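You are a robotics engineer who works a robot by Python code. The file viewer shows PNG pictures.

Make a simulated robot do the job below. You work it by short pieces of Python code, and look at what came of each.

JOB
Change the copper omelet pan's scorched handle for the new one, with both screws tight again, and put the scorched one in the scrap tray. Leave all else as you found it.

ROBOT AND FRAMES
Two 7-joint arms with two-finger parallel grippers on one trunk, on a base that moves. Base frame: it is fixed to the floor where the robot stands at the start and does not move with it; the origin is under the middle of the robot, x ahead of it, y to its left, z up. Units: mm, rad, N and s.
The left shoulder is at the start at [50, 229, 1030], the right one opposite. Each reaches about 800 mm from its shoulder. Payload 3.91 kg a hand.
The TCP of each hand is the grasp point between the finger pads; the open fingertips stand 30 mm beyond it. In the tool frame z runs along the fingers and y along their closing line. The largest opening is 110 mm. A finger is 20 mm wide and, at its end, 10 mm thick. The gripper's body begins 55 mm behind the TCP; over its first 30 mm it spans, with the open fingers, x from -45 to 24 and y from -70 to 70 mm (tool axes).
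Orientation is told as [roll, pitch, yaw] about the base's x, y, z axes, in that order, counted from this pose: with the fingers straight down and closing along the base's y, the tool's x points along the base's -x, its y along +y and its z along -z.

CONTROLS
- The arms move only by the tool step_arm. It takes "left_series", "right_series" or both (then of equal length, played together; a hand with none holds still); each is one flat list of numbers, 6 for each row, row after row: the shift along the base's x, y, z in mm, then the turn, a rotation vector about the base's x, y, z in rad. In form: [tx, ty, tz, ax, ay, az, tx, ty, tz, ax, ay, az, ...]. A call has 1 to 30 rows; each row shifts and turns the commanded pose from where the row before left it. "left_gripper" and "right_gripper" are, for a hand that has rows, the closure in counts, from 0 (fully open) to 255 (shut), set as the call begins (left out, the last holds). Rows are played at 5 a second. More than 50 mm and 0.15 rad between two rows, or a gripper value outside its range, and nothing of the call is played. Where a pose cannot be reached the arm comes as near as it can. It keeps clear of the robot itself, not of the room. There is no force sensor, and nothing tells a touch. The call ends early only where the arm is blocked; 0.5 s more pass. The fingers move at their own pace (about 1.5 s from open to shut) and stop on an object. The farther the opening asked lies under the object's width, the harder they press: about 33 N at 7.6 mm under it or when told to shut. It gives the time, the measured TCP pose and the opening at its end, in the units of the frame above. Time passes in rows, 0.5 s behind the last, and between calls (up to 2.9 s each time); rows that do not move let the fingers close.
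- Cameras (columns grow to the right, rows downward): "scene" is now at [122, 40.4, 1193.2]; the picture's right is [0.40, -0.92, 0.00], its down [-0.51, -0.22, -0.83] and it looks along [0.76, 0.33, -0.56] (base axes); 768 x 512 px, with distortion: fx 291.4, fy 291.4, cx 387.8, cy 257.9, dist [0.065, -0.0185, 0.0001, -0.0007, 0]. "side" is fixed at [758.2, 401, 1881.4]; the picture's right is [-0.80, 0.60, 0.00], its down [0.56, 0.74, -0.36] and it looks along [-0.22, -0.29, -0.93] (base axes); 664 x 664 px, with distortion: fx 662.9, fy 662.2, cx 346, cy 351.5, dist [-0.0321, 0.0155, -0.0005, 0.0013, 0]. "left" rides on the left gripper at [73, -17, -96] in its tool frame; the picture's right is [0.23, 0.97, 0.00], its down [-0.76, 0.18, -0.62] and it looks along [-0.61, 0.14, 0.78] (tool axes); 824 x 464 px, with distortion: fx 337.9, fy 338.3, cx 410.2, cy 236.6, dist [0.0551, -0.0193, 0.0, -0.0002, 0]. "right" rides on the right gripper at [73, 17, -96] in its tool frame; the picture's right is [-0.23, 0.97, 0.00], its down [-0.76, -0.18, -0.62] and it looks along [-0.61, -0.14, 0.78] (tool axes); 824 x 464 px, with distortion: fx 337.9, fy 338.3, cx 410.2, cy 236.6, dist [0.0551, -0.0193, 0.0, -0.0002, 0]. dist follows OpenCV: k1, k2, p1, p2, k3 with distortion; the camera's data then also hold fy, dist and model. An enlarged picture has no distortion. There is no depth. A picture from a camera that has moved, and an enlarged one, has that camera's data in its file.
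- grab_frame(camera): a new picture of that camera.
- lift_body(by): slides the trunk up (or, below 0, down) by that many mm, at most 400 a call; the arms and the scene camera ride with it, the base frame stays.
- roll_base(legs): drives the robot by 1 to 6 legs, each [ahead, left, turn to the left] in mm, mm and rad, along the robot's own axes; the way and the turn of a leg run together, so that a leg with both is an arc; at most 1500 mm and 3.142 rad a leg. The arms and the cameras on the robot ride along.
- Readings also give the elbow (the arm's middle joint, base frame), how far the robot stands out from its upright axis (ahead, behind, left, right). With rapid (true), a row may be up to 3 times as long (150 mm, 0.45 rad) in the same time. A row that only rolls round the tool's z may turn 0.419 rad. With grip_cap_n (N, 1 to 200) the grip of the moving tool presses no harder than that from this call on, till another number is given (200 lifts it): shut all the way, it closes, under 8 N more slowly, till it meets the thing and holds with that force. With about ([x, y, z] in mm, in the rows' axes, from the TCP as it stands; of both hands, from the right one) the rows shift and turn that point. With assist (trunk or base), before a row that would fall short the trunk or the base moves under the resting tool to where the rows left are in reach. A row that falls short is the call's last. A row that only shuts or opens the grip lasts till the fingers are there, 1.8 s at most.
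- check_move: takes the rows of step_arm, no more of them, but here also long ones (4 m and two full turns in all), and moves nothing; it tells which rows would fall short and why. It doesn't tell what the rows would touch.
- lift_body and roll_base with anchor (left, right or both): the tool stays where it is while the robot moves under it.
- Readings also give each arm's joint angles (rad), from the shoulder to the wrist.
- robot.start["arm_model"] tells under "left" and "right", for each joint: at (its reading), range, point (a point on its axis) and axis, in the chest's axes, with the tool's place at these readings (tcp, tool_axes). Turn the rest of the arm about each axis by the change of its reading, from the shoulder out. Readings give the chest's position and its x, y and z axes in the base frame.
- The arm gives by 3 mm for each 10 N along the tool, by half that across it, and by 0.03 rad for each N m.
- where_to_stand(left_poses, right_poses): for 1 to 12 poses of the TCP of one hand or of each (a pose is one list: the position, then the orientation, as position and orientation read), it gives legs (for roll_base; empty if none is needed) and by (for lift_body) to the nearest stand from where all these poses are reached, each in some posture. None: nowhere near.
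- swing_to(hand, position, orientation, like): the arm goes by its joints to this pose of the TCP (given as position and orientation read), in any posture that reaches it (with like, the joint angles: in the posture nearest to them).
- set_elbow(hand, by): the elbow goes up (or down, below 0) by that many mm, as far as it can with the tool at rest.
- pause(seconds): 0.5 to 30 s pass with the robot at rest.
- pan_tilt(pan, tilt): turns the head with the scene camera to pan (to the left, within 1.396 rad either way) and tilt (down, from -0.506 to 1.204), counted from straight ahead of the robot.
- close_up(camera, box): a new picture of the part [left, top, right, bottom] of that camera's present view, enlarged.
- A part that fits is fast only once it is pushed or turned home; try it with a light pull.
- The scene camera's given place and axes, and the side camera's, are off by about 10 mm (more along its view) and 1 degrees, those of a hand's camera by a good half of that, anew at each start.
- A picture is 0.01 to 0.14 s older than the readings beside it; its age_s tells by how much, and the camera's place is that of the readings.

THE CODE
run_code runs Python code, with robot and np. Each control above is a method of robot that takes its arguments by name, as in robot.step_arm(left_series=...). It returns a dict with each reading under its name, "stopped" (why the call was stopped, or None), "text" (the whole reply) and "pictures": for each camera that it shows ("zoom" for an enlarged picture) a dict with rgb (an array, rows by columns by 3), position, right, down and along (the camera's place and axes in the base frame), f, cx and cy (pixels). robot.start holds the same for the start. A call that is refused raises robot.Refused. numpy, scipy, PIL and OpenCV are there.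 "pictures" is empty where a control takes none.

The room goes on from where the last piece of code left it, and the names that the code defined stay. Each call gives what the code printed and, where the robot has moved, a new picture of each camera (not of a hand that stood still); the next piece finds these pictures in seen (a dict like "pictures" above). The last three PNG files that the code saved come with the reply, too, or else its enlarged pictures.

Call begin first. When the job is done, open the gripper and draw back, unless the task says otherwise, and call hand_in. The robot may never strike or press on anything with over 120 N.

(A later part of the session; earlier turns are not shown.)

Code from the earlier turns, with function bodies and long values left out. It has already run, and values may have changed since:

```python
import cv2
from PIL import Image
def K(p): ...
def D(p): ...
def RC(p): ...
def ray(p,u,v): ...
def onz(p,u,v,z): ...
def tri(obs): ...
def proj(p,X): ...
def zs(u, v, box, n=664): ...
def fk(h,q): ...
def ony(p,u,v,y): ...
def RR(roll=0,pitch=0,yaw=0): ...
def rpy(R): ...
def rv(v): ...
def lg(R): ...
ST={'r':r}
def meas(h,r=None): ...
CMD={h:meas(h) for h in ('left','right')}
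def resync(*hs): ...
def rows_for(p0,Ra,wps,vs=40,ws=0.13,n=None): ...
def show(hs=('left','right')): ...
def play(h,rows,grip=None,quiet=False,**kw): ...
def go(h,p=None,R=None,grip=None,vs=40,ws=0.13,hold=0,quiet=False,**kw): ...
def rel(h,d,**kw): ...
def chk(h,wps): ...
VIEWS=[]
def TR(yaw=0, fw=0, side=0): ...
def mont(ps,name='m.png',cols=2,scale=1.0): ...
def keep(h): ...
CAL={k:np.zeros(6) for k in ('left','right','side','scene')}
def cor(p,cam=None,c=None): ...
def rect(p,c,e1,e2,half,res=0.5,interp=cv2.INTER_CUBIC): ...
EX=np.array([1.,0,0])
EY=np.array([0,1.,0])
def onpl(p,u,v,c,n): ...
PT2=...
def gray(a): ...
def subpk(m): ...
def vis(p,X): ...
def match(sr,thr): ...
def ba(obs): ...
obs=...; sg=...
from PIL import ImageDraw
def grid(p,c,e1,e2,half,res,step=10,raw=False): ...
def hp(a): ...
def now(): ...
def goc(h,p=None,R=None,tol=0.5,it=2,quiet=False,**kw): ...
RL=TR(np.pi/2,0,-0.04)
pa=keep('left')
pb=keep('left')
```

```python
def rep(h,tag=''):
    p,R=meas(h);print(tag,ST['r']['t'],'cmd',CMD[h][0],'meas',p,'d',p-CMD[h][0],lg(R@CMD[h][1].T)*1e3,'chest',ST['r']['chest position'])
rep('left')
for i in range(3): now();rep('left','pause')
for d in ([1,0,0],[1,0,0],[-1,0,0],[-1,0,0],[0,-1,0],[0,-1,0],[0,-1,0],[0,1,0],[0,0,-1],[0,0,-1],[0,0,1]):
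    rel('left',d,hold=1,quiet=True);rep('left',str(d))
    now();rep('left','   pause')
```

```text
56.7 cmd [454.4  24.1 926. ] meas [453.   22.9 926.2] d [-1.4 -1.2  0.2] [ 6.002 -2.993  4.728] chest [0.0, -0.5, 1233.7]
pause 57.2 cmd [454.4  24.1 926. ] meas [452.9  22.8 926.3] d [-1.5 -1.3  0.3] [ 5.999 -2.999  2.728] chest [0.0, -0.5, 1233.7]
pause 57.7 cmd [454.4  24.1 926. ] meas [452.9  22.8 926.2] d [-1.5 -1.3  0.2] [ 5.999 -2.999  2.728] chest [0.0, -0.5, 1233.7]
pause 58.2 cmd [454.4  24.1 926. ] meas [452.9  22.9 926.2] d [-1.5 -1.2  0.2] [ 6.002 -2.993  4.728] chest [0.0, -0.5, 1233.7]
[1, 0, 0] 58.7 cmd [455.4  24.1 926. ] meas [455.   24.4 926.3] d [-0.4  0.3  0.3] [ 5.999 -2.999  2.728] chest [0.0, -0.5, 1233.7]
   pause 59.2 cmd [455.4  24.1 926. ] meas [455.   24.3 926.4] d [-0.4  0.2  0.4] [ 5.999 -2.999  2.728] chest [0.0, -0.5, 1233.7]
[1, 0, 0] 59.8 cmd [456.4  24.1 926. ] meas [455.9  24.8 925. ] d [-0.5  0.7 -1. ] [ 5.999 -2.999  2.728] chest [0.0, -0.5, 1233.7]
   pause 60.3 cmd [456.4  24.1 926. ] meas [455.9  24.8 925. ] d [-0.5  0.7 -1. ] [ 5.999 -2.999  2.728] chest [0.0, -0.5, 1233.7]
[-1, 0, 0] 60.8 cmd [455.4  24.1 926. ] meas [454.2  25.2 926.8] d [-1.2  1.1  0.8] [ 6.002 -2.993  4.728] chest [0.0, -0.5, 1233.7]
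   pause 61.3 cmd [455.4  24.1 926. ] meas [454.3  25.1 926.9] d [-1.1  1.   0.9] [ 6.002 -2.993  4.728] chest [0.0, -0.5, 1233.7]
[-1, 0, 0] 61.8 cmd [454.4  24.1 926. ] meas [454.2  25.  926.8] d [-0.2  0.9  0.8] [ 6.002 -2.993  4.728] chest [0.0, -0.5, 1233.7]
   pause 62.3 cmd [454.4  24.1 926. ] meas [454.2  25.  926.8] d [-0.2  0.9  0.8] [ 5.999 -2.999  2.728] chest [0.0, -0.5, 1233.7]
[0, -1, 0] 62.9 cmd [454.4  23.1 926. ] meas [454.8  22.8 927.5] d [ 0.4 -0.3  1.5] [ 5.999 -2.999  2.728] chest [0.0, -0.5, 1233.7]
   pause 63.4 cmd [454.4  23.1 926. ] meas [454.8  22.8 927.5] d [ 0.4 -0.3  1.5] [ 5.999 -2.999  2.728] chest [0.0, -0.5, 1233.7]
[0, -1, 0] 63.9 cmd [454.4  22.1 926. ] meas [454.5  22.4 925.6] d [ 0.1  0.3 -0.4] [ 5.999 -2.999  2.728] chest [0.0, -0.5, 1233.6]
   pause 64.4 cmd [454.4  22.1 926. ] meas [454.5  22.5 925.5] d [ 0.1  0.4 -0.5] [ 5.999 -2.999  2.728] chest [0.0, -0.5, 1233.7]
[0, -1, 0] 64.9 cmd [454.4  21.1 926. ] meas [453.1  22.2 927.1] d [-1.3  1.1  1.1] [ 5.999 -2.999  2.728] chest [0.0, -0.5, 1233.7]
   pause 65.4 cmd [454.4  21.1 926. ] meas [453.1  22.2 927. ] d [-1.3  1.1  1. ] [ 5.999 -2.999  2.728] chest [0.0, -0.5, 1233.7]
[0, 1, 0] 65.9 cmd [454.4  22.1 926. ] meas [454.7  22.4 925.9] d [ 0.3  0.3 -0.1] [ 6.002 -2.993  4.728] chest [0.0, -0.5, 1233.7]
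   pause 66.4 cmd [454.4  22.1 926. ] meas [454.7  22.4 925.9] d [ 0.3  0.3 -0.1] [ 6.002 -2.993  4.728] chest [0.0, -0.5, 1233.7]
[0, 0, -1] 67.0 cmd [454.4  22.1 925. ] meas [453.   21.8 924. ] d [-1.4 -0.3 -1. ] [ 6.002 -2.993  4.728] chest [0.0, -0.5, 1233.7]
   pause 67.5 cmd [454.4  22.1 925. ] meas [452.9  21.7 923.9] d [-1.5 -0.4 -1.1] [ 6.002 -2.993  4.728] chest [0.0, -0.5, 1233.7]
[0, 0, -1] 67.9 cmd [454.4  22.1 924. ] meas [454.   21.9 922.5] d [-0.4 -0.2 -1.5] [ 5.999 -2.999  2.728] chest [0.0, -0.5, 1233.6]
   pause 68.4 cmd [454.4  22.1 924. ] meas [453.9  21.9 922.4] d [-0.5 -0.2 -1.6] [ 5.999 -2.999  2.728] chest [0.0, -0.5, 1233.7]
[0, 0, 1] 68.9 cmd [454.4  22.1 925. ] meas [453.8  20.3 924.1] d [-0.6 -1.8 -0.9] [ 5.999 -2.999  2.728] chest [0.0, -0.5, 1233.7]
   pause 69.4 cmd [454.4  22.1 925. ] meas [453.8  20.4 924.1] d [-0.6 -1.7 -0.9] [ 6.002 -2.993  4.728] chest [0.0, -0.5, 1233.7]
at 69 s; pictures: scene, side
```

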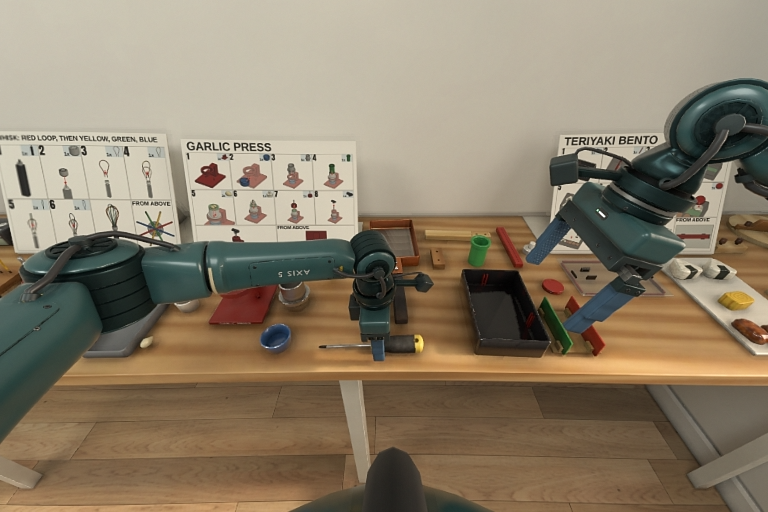

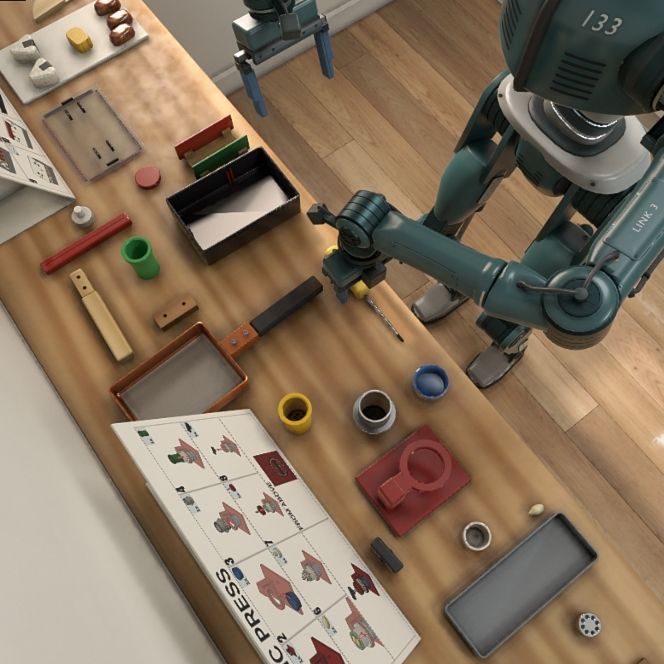

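```python
def snap(h):
    p=dict(robot.grab_frame(camera=h)['pictures'][h]);p['hand']=h;return p
p0=snap('left');q0=cor(p0)
def shift(p,c=(452,24,894),hf=(22,16)):
    T=gray(rect(q0,c,EY,EX,hf,0.1));qq=dict(q0);qq['rgb']=p['rgb']
    I=gray(rect(qq,c,EY,EX,(hf[0]+5,hf[1]+5),0.1));i,j,s=subpk(cv2.matchTemplate(I,T,cv2.TM_CCOEFF_NORMED));return -np.array([j*0.1-5,i*0.1-5])
c0=CMD['left'][0].copy();m0=meas('left')[0]
for d in ([-1,0,0],[-1,0,0],[0,0,0],[0,0,0],[.3,0,0],[.3,0,0],[.3,0,0],[0,-1,0],[0,-1,0],[0,.3,0],[0,.3,0],[0,.3,0],[0,1,0],[1,0,0]):
    rel('left',d,hold=1,quiet=True);p=snap('left')
    print('cmd',CMD['left'][0]-c0,'read',meas('left')[0]-m0,'campos',p['position']-p0['position'],'img',shift(p))
```

```text
cmd [-1.  0.  0.] read [-1.1  1.4  0. ] campos [-1.  -1.  -1.3] img [-0.919  0.022]
cmd [-2.  0.  0.] read [-1.1  1.7  1.9] campos [-3.6  0.4 -0.2] img [-2.125  0.673]
cmd [-2.  0.  0.] read [-1.   1.8  2. ] campos [-3.5  0.4  0. ] img [-2.075  0.825]
cmd [-2.  0.  0.] read [-1.   1.7  2. ] campos [-3.6  0.3  0. ] img [-2.089  0.743]
cmd [-1.7  0.   0. ] read [-1.   1.6  2. ] campos [-3.6  0.3 -0.1] img [-2.134  0.675]
cmd [-1.4  0.   0. ] read [-1.   1.6  2. ] campos [-3.6  0.3 -0.1] img [-2.134  0.671]
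cmd [-1.1  0.   0. ] read [-1.3  0.7  2. ] campos [-0.8 -0.2  0.2] img [-1.111  0.702]
cmd [-1.1 -1.   0. ] read [-1.3  0.6  2.1] campos [-0.8 -0.3  0.3] img [-1.093  0.627]
cmd [-1.1 -2.   0. ] read [-0.3 -0.3  1.5] campos [ 0.1 -0.6  0.2] img [-1.168 -0.638]
cmd [-1.1 -1.7  0. ] read [-0.3 -0.2  1.5] campos [ 0.1 -0.5  0.1] img [-1.172 -0.582]
cmd [-1.1 -1.4  0. ] read [-0.3 -0.1  1.5] campos [ 0.2 -0.4  0.1] img [-1.139 -0.491]
cmd [-1.1 -1.1  0. ] read [-0.2 -0.1  1.5] campos [ 0.2 -0.4  0.1] img [-1.099 -0.441]
cmd [-1.1 -0.1  0. ] read [-1.2  1.5  1.8] campos [-1.8  0.8 -1.2] img [-2.027  1.429]
cmd [-0.1 -0.1  0. ] read [0.4 0.8 2.8] campos [-0.1  1.8 -0.2] img [-0.371  1.63 ]
at 77 s; pictures: scene, side
```

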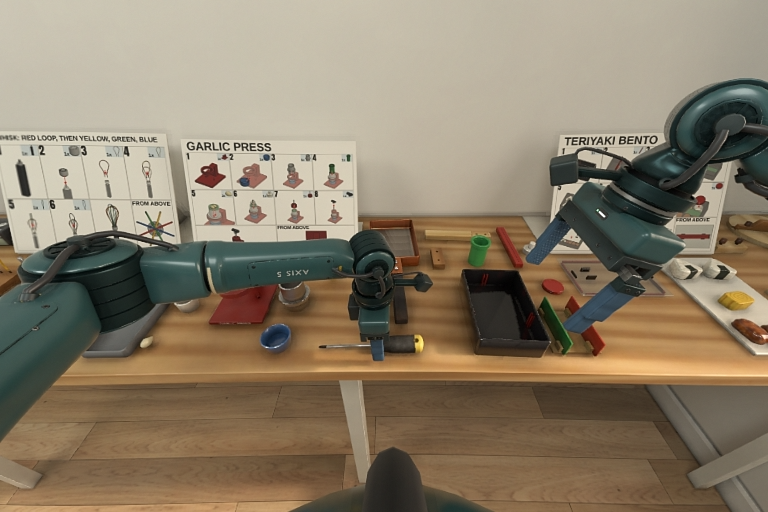

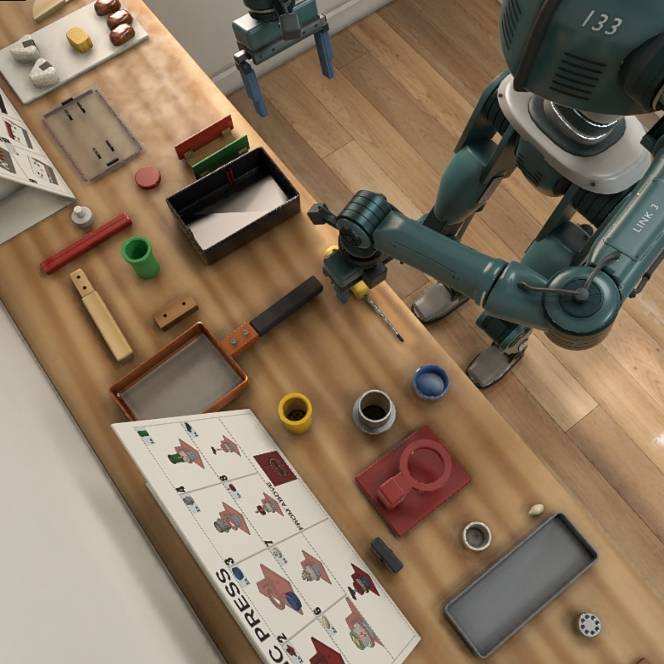

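```python
go('left',[452.3,19.5,914.5],vs=6,hold=2)
go('left',grip=255,hold=7)
SD_PICK=(CMD['left'][0].copy(),CMD['left'][1].copy())
pa=snap('left')
rel('left',[0,0,50],vs=12,hold=2)
pb=snap('left')
mont([pa,pb],cols=1)
```

```text
left t 77.5 pos [451.9  19.  913.4] rpy [-0.001  0.038  1.573] open 56.8 err [-0.4 -0.5 -1.1] [ 0.006 -0.003  0.005] q [ 1.326  0.297 -1.663  1.527 -1.791  1.365 -0.311] elb [343.6, 300.6, 1160.5]
left t 79.9 pos [451.8  19.  913.4] rpy [-0.001  0.038  1.573] open 26.7 err [-0.5 -0.5 -1.1] [ 0.006 -0.003  0.005] q [ 1.326  0.297 -1.663  1.527 -1.791  1.365 -0.311] elb [344.2, 301.1, 1157.0]
left t 81.4 pos [449.6  19.8 964.3] rpy [-0.001  0.038  1.571] open 26.7 err [-2.7  0.3 -0.2] [ 0.006 -0.003  0.003] q [ 1.405  0.321 -1.609  1.593 -1.723  1.449 -0.288] elb [345.4, 312.9, 1183.6]
at 81 s; pictures: scene, left, side, m.png
```

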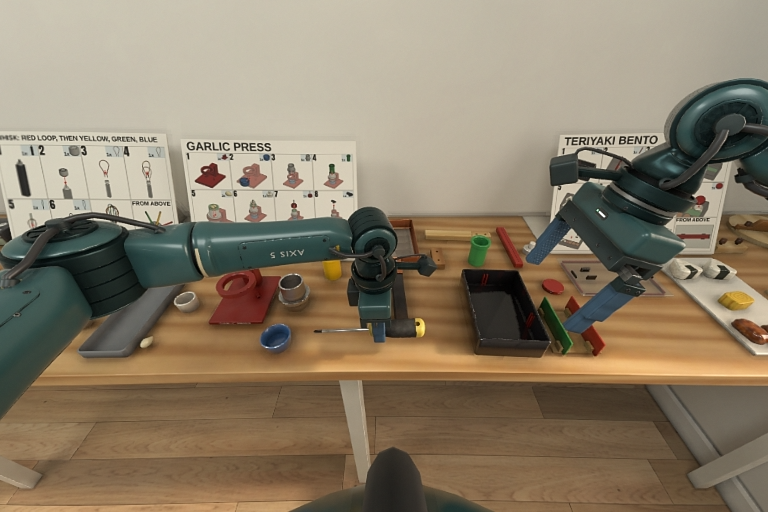

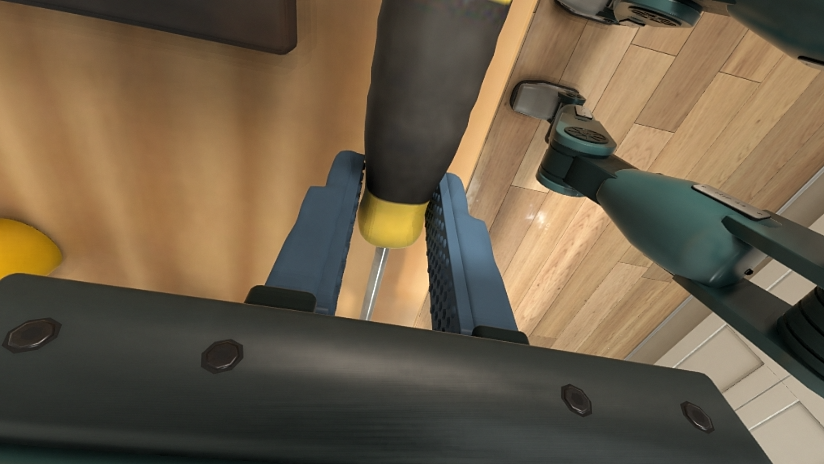

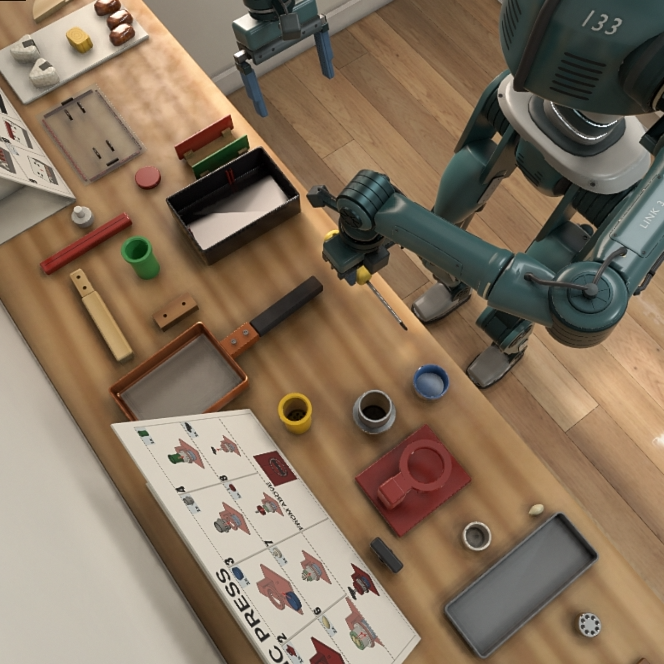

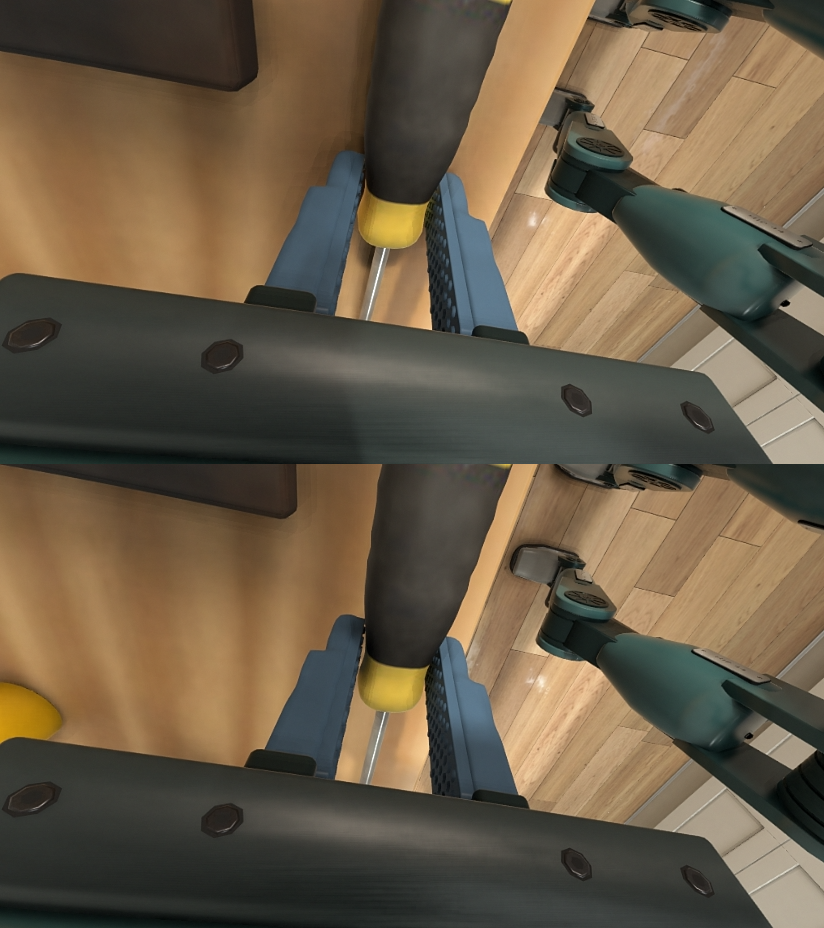

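```python
RLh=TR(np.pi/2,0,-0.8);pLh=np.array([430,40,1130.])
go('left',[440,30,1050],quiet=True)
go('left',pLh,RLh,hold=2)
ax=-RLh[:,0]; c_sd=pLh+RLh[:,2]*19.5
RRh=TR(-np.pi,0,np.pi/2-0.8)
print(ax,RRh[:,2])
pRh=c_sd-ax*43
chk('right',[(pRh-ax*110,RRh),(pRh,RRh)])
go('right',pRh-ax*110,RRh,hold=2,grip=110)
r=robot.pan_tilt(pan=0,tilt=0.7);ST['r']=r
def zoom(cam,box):
    p=dict(robot.close_up(camera=cam,box=[int(round(b)) for b in box])['pictures']['zoom']);p['hand']=cam;return p
def zoomat(cam,X,w):
    p=cor(snap(cam));u,v=proj(p,X)[0];H,Wd=p['rgb'].shape[:2];h=w*H/Wd
    u=np.clip(u,w/2,Wd-w/2);v=np.clip(v,h/2,H-h/2)
    return zoom(cam,[u-w/2,v-h/2,u+w/2,v+h/2])
za=zoomat('scene',c_sd+ax*10,240);zb=zoomat('side',c_sd+ax*10,220)
```

```text
left t 84.3 pos [ 430.    39.3 1131.6] rpy [-0.001  0.793  1.573] open 26.7 err [ 0.  -0.7  1.6] [ 0.007 -0.001  0.003] q [ 1.309  0.74  -1.143  1.916 -1.328  1.148 -0.471] elb [285.0, 425.9, 1179.2]
[ 0.     0.697 -0.717] [ 0.     0.697 -0.717]
every row is in reach
right t 87.5 pos [ 428.9  -81.2 1225.3] rpy [-0.769  0.002 -3.137] open 62.6 err [-1.1   -0.615 -0.87 ] [-0.002 -0.002  0.005] q [ 1.707  0.845 -1.328  1.843 -0.995  1.21   1.019] elb [268.2, -447.1, 1266.7]
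at 89 s; pictures: scene, right, left, side, 147_zoom.png, 149_zoom.png
```

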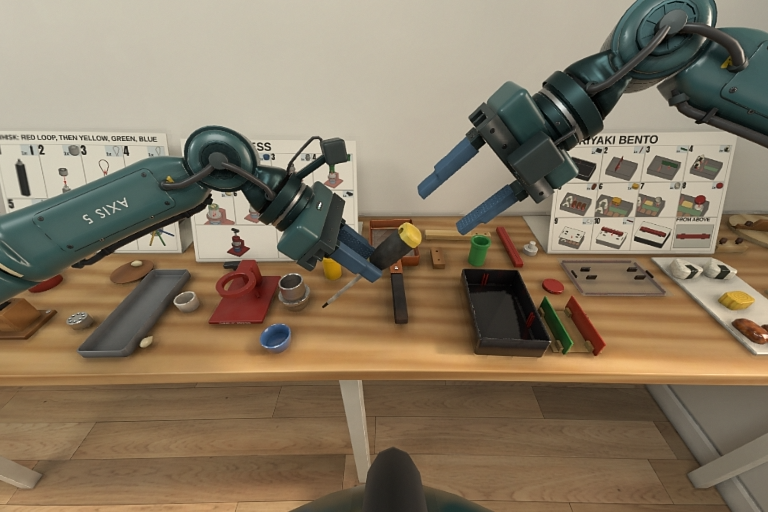

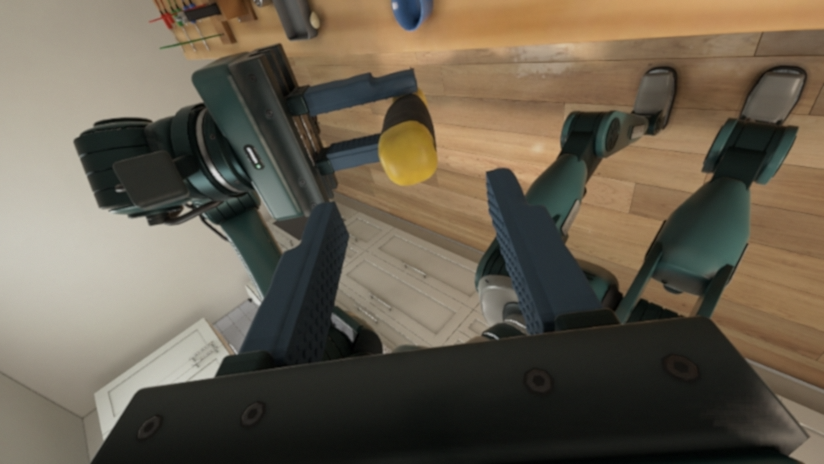

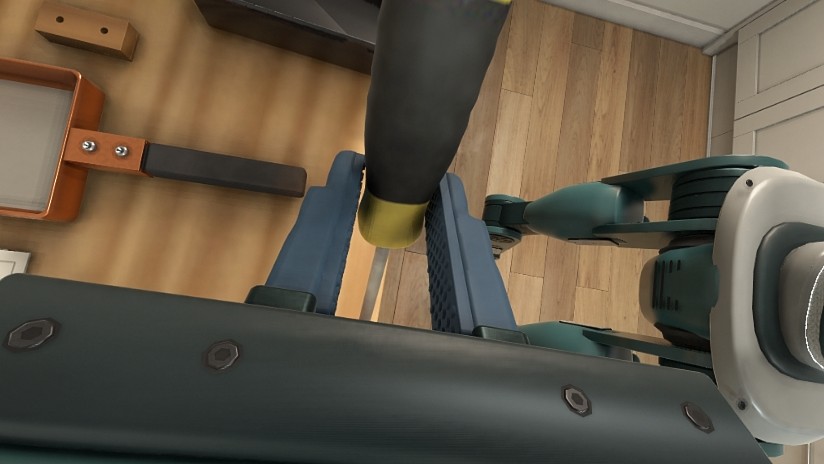

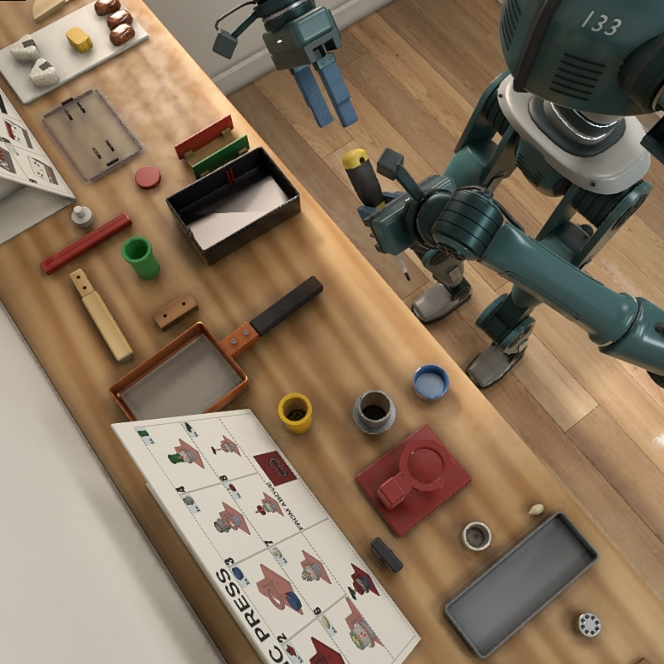

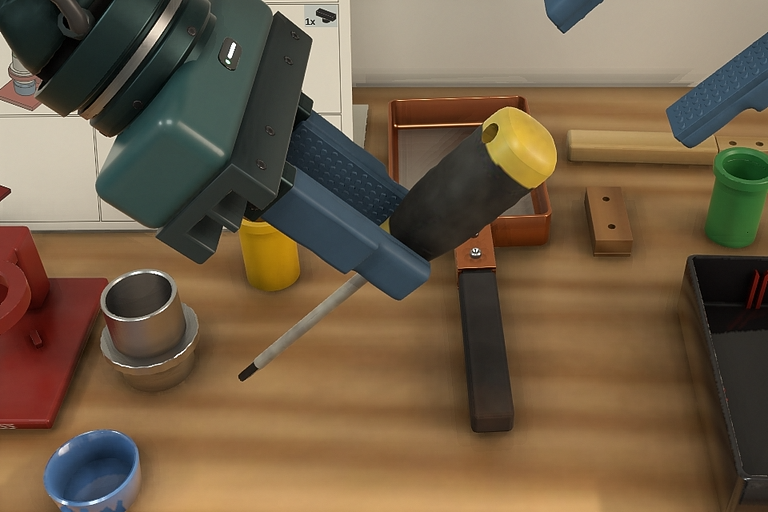

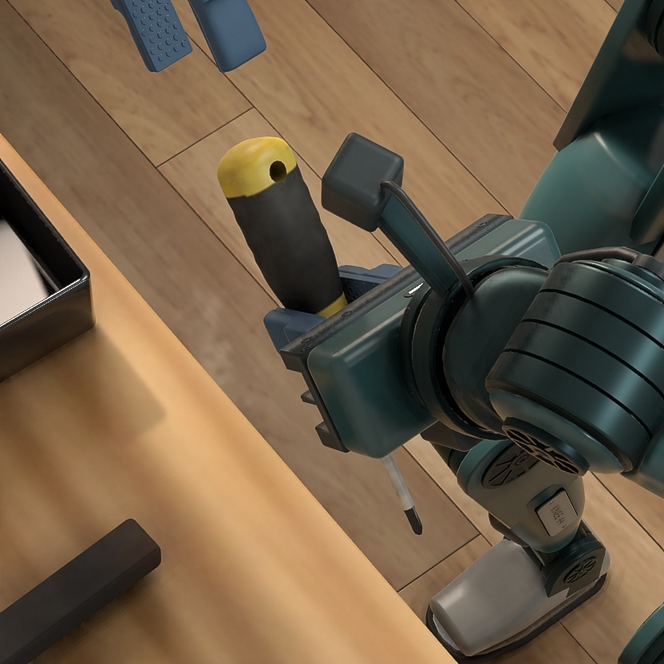

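```python
def lgrid(p,c,e1,e2,half,res,step=10,off=(0,0),raw=False):
    h1,h2=(half,half) if np.isscalar(half) else half
    im=Image.fromarray(rect(p if raw else cor(p),np.array(c)+off[0]*e1+off[1]*e2,e1,e2,half,res));d=ImageDraw.Draw(im,'RGBA')
    for a in np.arange(np.ceil((off[0]-h1)/step)*step,off[0]+h1,step):
        x=(a-off[0]+h1)/res;d.line([x,0,x,im.size[1]],fill=(0,255,255,160 if abs(a)<1e-6 else 50));d.text((x+1,0),'%g'%a,fill=(255,255,255,255))
    for b in np.arange(np.ceil((off[1]-h2)/step)*step,off[1]+h2,step):
        y=(b-off[1]+h2)/res;d.line([0,y,im.size[0],y],fill=(0,255,255,160 if abs(b)<1e-6 else 50));d.text((0,y),'%g'%b,fill=(255,255,255,255))
    return np.array(im)
def facing(p,c,a):
    n=np.cross(a,np.array(c)-cor(p)['position']);return n/np.linalg.norm(n)
pl=snap('left');pr=snap('right')
ims=[]
for p in (za,zb,pl,pr):
    e=facing(p,c_sd,ax);print(p['hand'],e,e@RLh);ims.append(lgrid(p,c_sd,ax,e,(115,25),0.2,off=(15,0)))
mont(ims,cols=1)
```

```text
scene [-0.484 -0.628 -0.61 ] [-0.     0.484  0.875]
side [-0.925  0.272  0.265] [ 0.     0.925 -0.38 ]
left [-0.995  0.069  0.067] [ 0.     0.995 -0.096]
right [0.209 0.702 0.681] [ 0.    -0.209 -0.978]
at 89 s; pictures: m.png
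```

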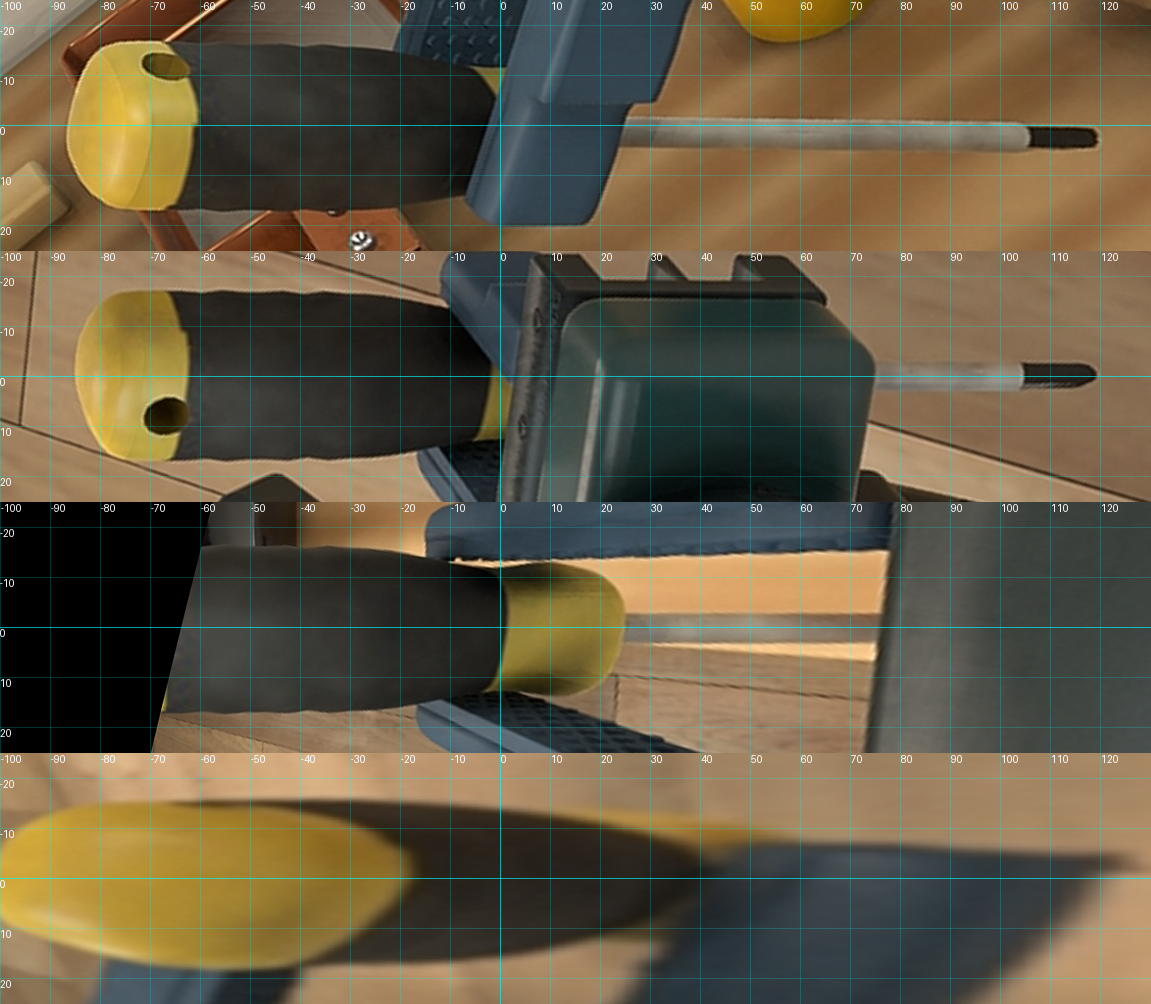

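```python
RRh=TR(-np.pi,0,0.758);axr=RRh[:,2]
pRh=c_sd-ax*44+RLh[:,2]*0.3+np.array([0.5,0,0])
go('right',pRh-axr*70,RRh,quiet=True)
go('right',pRh,RRh,vs=12,hold=3)
pl=snap('left');pr=snap('right');za=zoomat('scene',c_sd-ax*20,200);zb=zoomat('side',c_sd-ax*30,160)
```

```text
right t 91.1 pos [ 428.4   -4.7 1146.3] rpy [-0.758  0.003  3.139] open 62.6 err [-2.1    0.159 -1.469] [-0.    -0.003 -0.003] q [ 1.604  0.674 -1.447  1.876 -1.21   0.997  1.14 ] elb [303.6, -408.1, 1244.0]
at 91 s; pictures: scene, right, side, 158_zoom.png, 160_zoom.png
```

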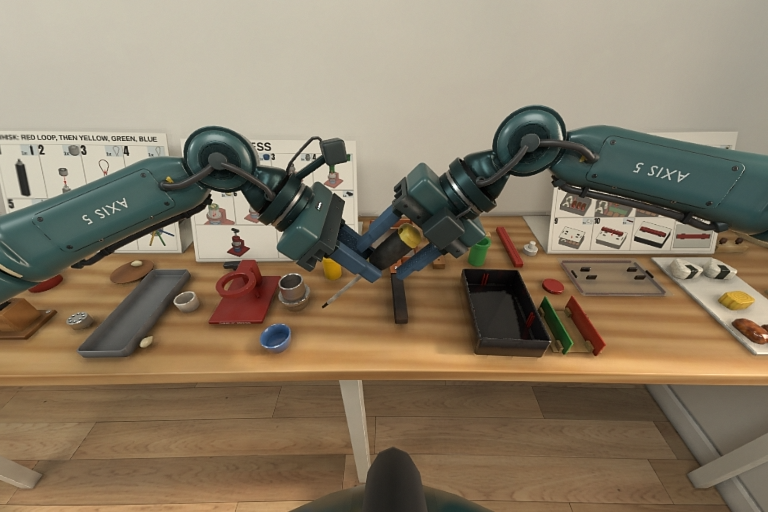

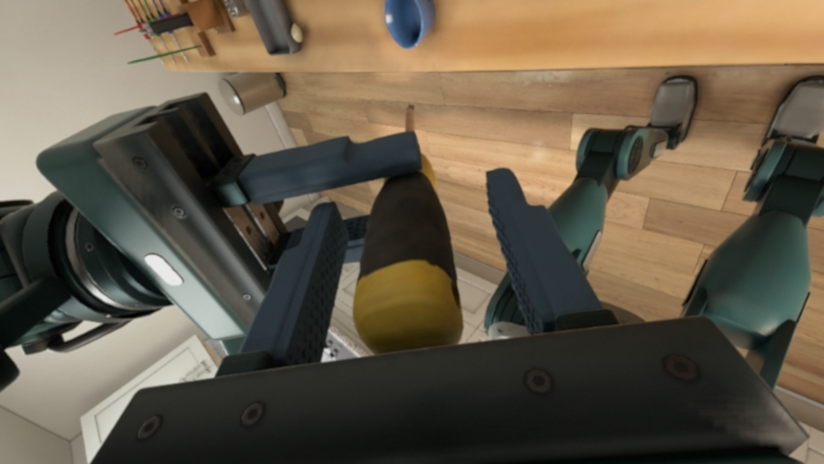

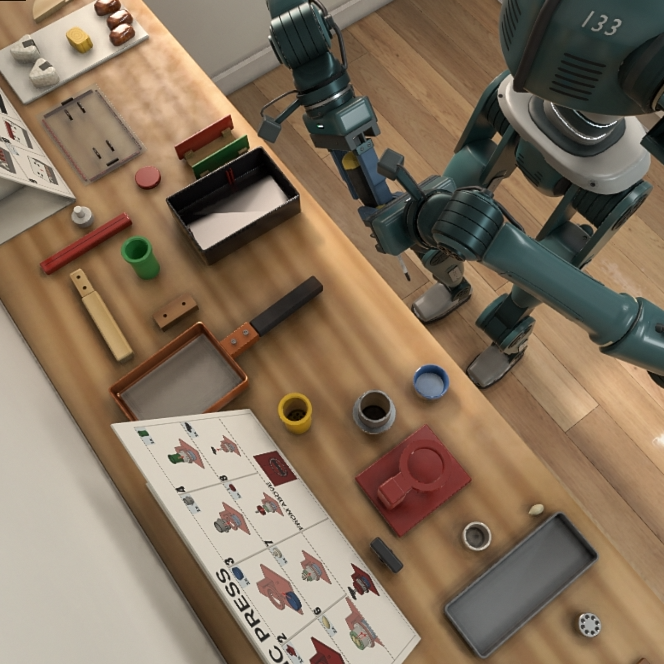

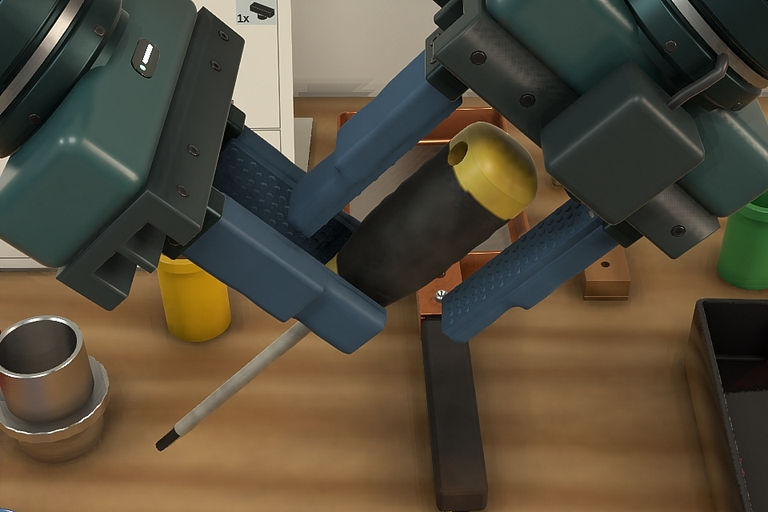

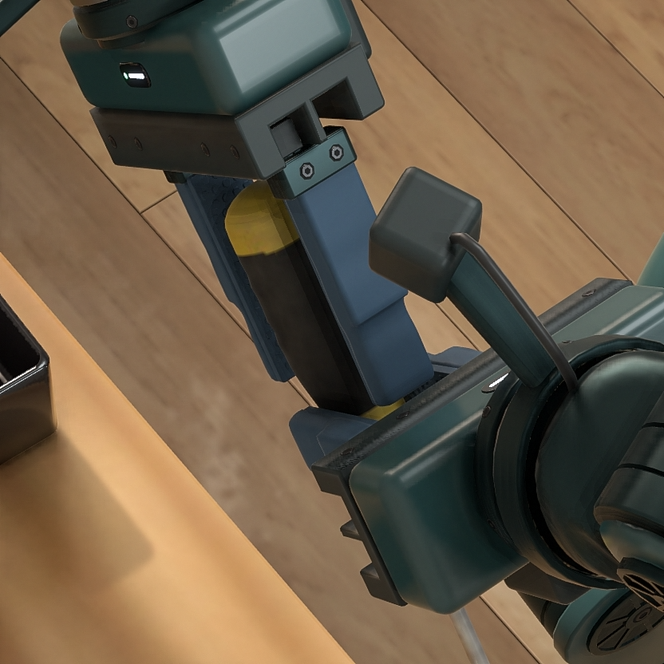

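```python
uz=RLh[:,2]
mont([pl,lgrid(pl,c_sd-uz*41.3,ax,EX,(50,25),0.125,off=(-20,0)),lgrid(pl,c_sd,ax,EX,(50,25),0.125,off=(-20,0))],cols=1)
```

```text
at 91 s; pictures: m.png
```

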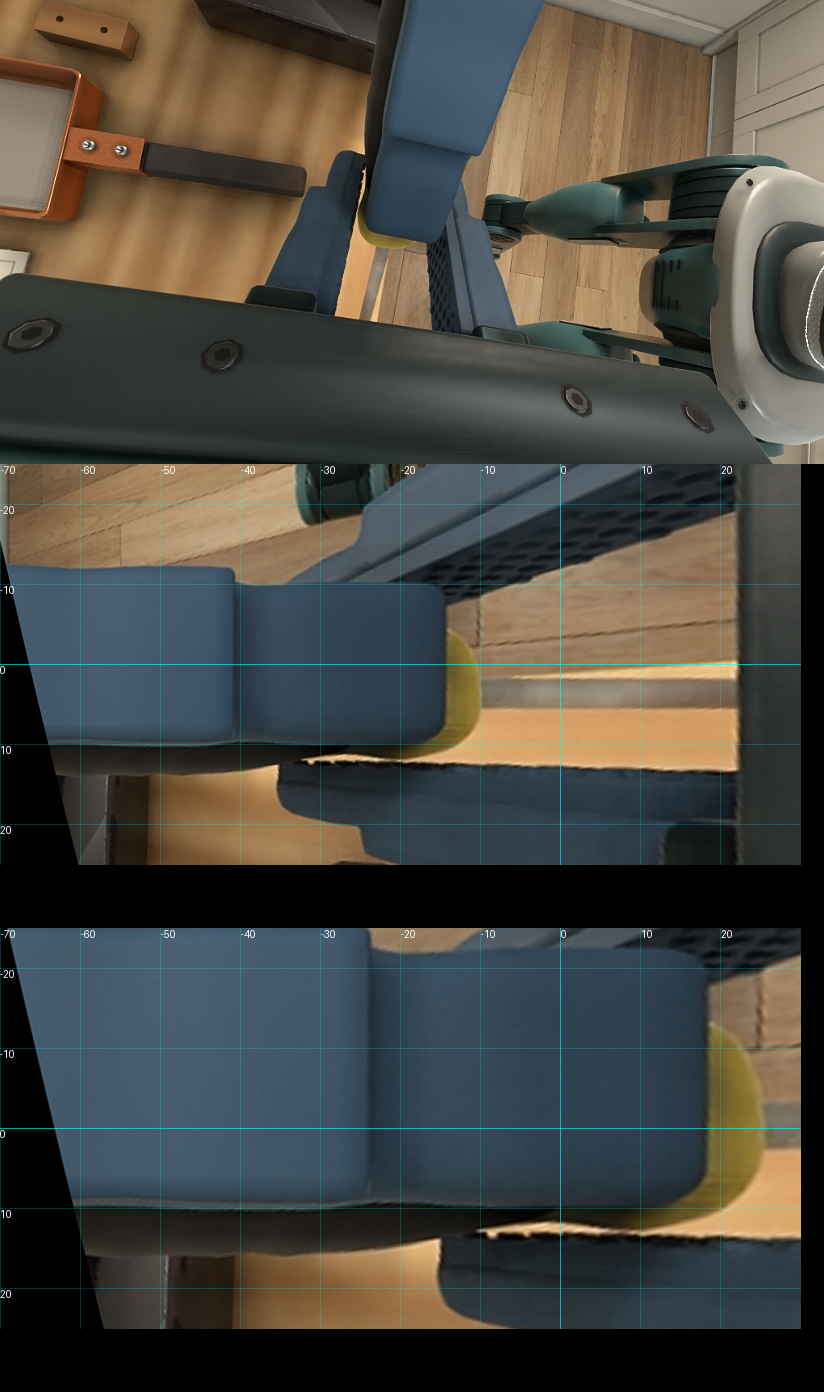

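```python
go('right',grip=255,hold=8)
HAND=dict(pL=CMD['left'][0].copy(),RL=CMD['left'][1].copy(),pR=CMD['right'][0].copy(),RR=CMD['right'][1].copy())
go('left',grip=125,hold=6)
rel('left',-RLh[:,2]*80,vs=15,hold=1)
pr=snap('right');za=zoomat('scene',c_sd+ax*10,240);zb=zoomat('side',c_sd+ax*10,220)
```

```text
right t 93.7 pos [ 428.5   -4.8 1146.8] rpy [-0.759  0.002  3.142] open 29.1 err [-2.     0.059 -0.969] [ 0.001 -0.002  0.   ] q [ 1.604  0.674 -1.445  1.876 -1.21   0.995  1.138] elb [303.6, -408.1, 1244.0]
left t 95.7 pos [ 430.1   39.5 1132.5] rpy [0.    0.8   1.576] open 55.9 err [ 0.1 -0.5  2.5] [0.    0.    0.005] q [ 1.318  0.749 -1.154  1.918 -1.318  1.136 -0.478] elb [284.5, 428.1, 1182.3]
left t 97.3 pos [ 428.9   99.  1184.6] rpy [-0.002  0.8    1.576] open 55.9 err [-1.1    1.612 -1.137] [ 0.    -0.001  0.007] q [ 1.377  0.873 -1.045  1.901 -1.154  1.278 -0.548] elb [261.7, 455.5, 1202.4]
at 97 s; pictures: scene, right, left, side, 167_zoom.png, 169_zoom.png
```

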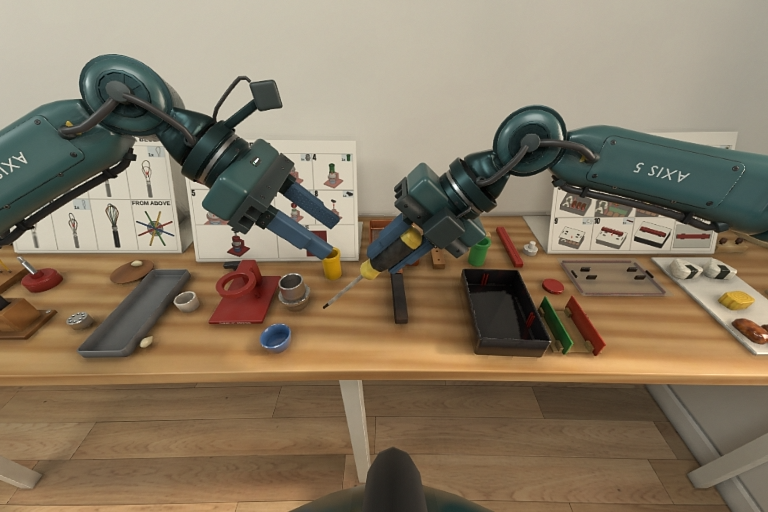

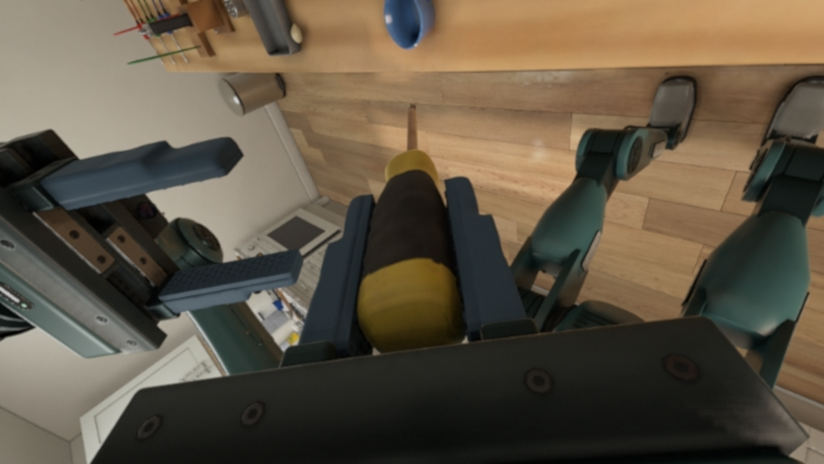

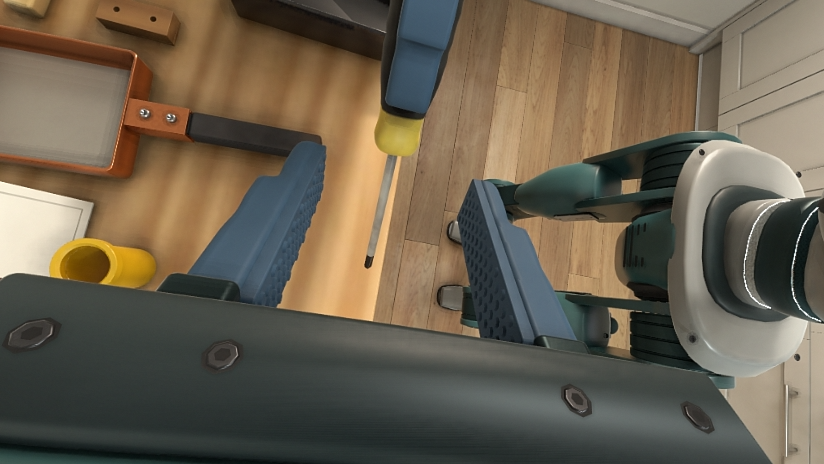

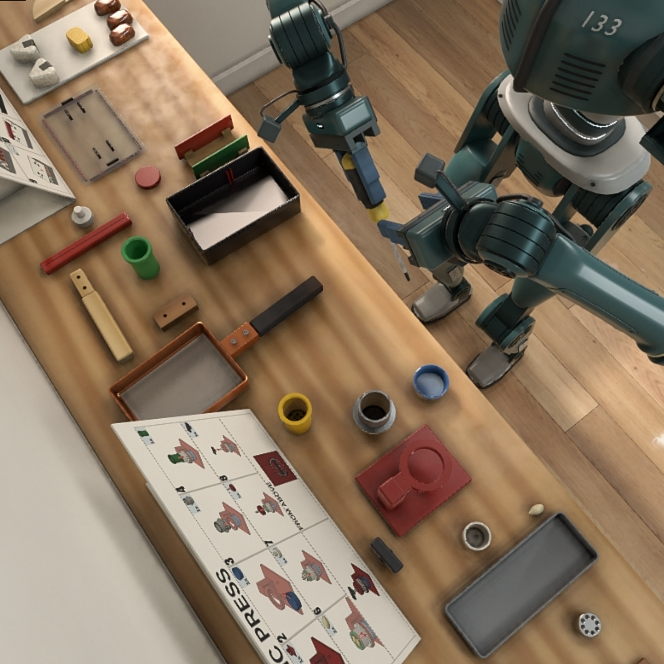

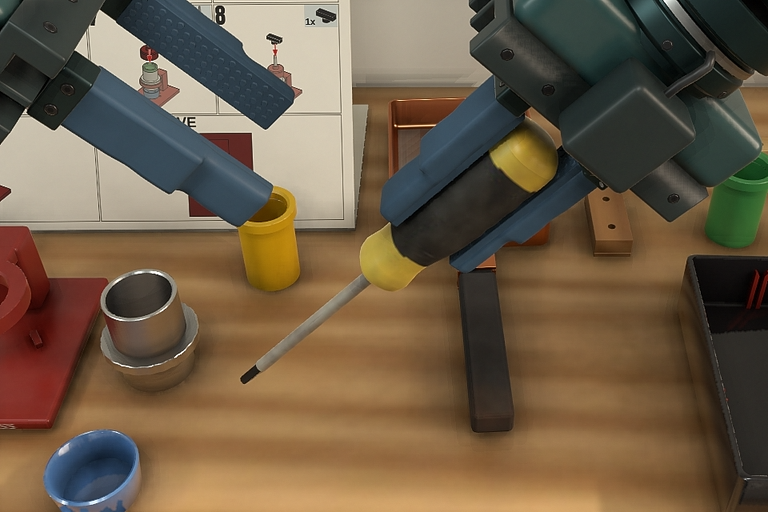

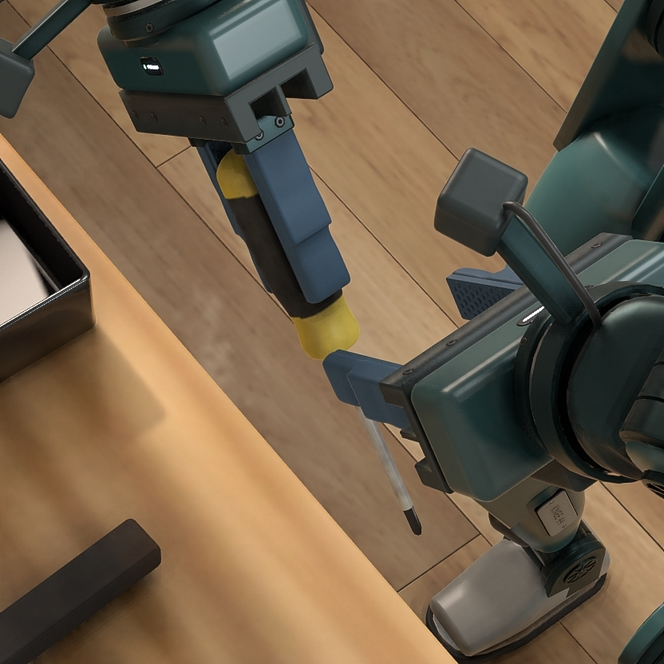

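```python
go('left',[380,230,1180],TR(np.pi/2+0.8,0.3,-0.2),quiet=True)
go('right',[400,-80,1200],TR(-np.pi/2),hold=1)
r=robot.roll_base(legs=[[180,-70,0]]);ST['r']=r;print(r['text'])
print(CMD['left'][0],CMD['right'][0])
```

```text
right t 102.7 pos [ 398.8  -81.3 1196.3] rpy [ 0.003  0.001 -1.567] open 29.1 err [-1.2 -1.3 -3.7] [ 0.001 -0.003  0.004] q [ 1.873  0.51  -1.431  1.812 -1.243  1.778 -0.218] elb [317.8, -364.2, 1317.6]
t: 104.6
left_position: [562.4, 157.6, 1181.0]
left_orientation: [-0.063, 0.354, 2.392]
left_opening: 55.9
left_joint angles: [1.587, 1.171, -1.101, 2.234, -1.44, 1.632, 0.349]
left_elbow: [371.1, 438.9, 1244.6]
right_position: [579.1, -153.3, 1196.7]
right_orientation: [0.0, 0.002, -1.574]
right_opening: 29.1
right_joint angles: [1.873, 0.51, -1.431, 1.81, -1.243, 1.778, -0.216]
right_elbow: [498.2, -433.2, 1320.3]
trunk travel left (down, up): [-453.0, 50.0]
robot x, y, heading: [183.3, -70.2, -0.007]
stands out: [455.0, 295.0, 574.0, 423.0]
chest position: [182.2, -70.1, 1231.9]
chest axes: [[1.0, -0.0035, -0.0005], [0.0035, 1.0, 0.0004], [0.0005, -0.0004, 1.0]]
head pan, tilt: [0.002, 0.7]
[ 380.  230. 1180.] [ 400.  -80. 1200.]
at 105 s; pictures: scene, right, left, side
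```

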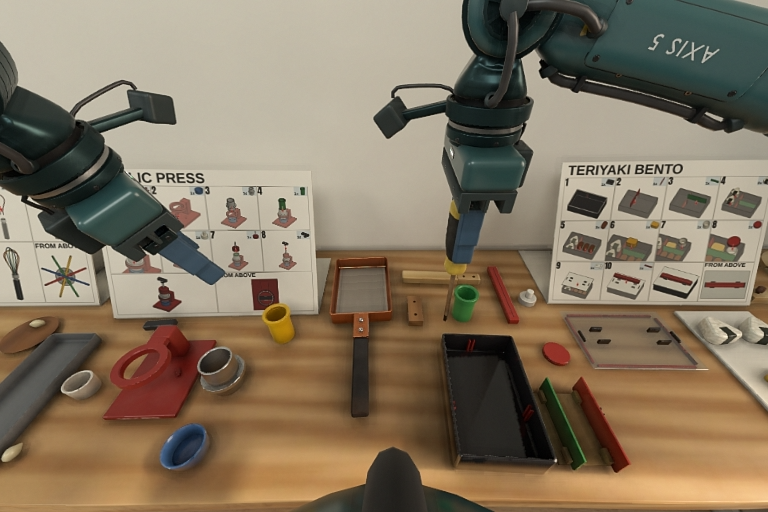

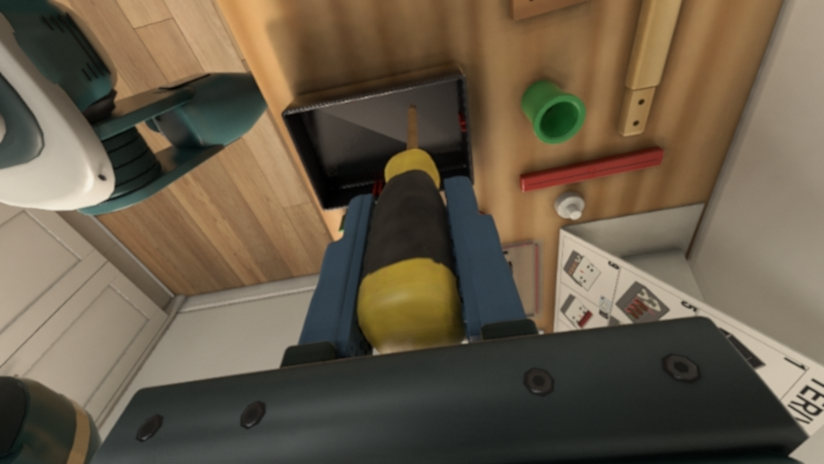

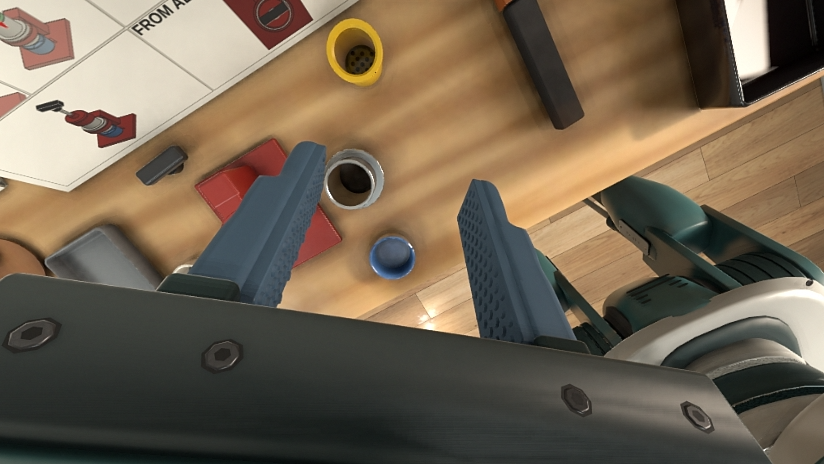

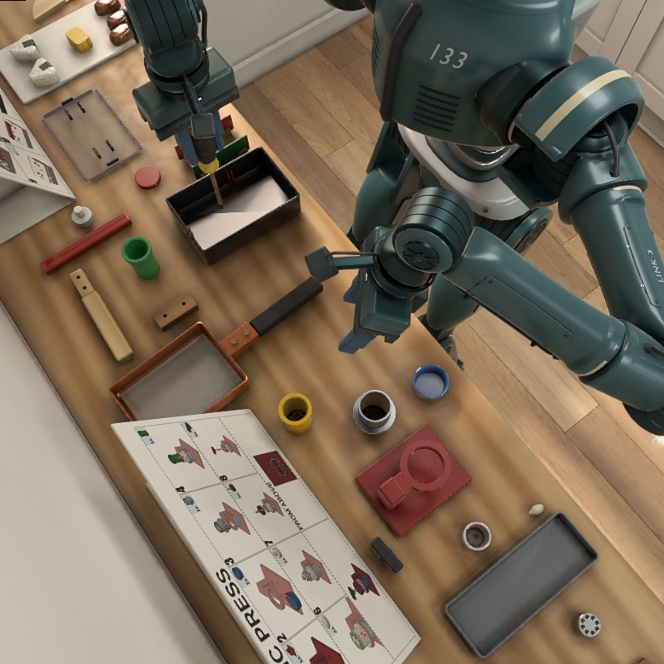

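```python
resync()
go('right',[600,-200,1200],TR(-np.pi/2),quiet=True)
RLg=TR(np.pi,0.8)
chk('left',[([590,-19,1030],RLg),([598,-19,919],RLg)])
go('left',[600,20,1060],RLg,grip=110,hold=3)
v1=keep('left');z1=zoomat('left',[655,-18,917],220)
go('left',[630,-19,990],RLg,hold=3)
v2=keep('left');z2=zoomat('left',[662,-18,917],200)
```

```text
every row is in reach
left t 107.7 pos [ 600.6   19.3 1058.5] rpy [-0.001  0.802  3.142] open 62.6 err [ 0.6 -0.7 -1.5] [ 0.001 -0.002  0.001] q [ 1.33   0.606 -1.503  2.349 -2.564  1.751  1.62 ] elb [491.8, 318.4, 1169.2]
left t 109.0 pos [631.8 -17.7 990.3] rpy [-0.001  0.801  3.139] open 62.6 err [1.8 1.3 0.3] [ 0.001 -0.001 -0.002] q [ 1.223  0.473 -1.623  2.112 -2.742  1.62   1.641] elb [502.7, 280.2, 1133.1]
at 109 s; pictures: scene, right, left, side, 180_zoom.png, 184_zoom.png
```

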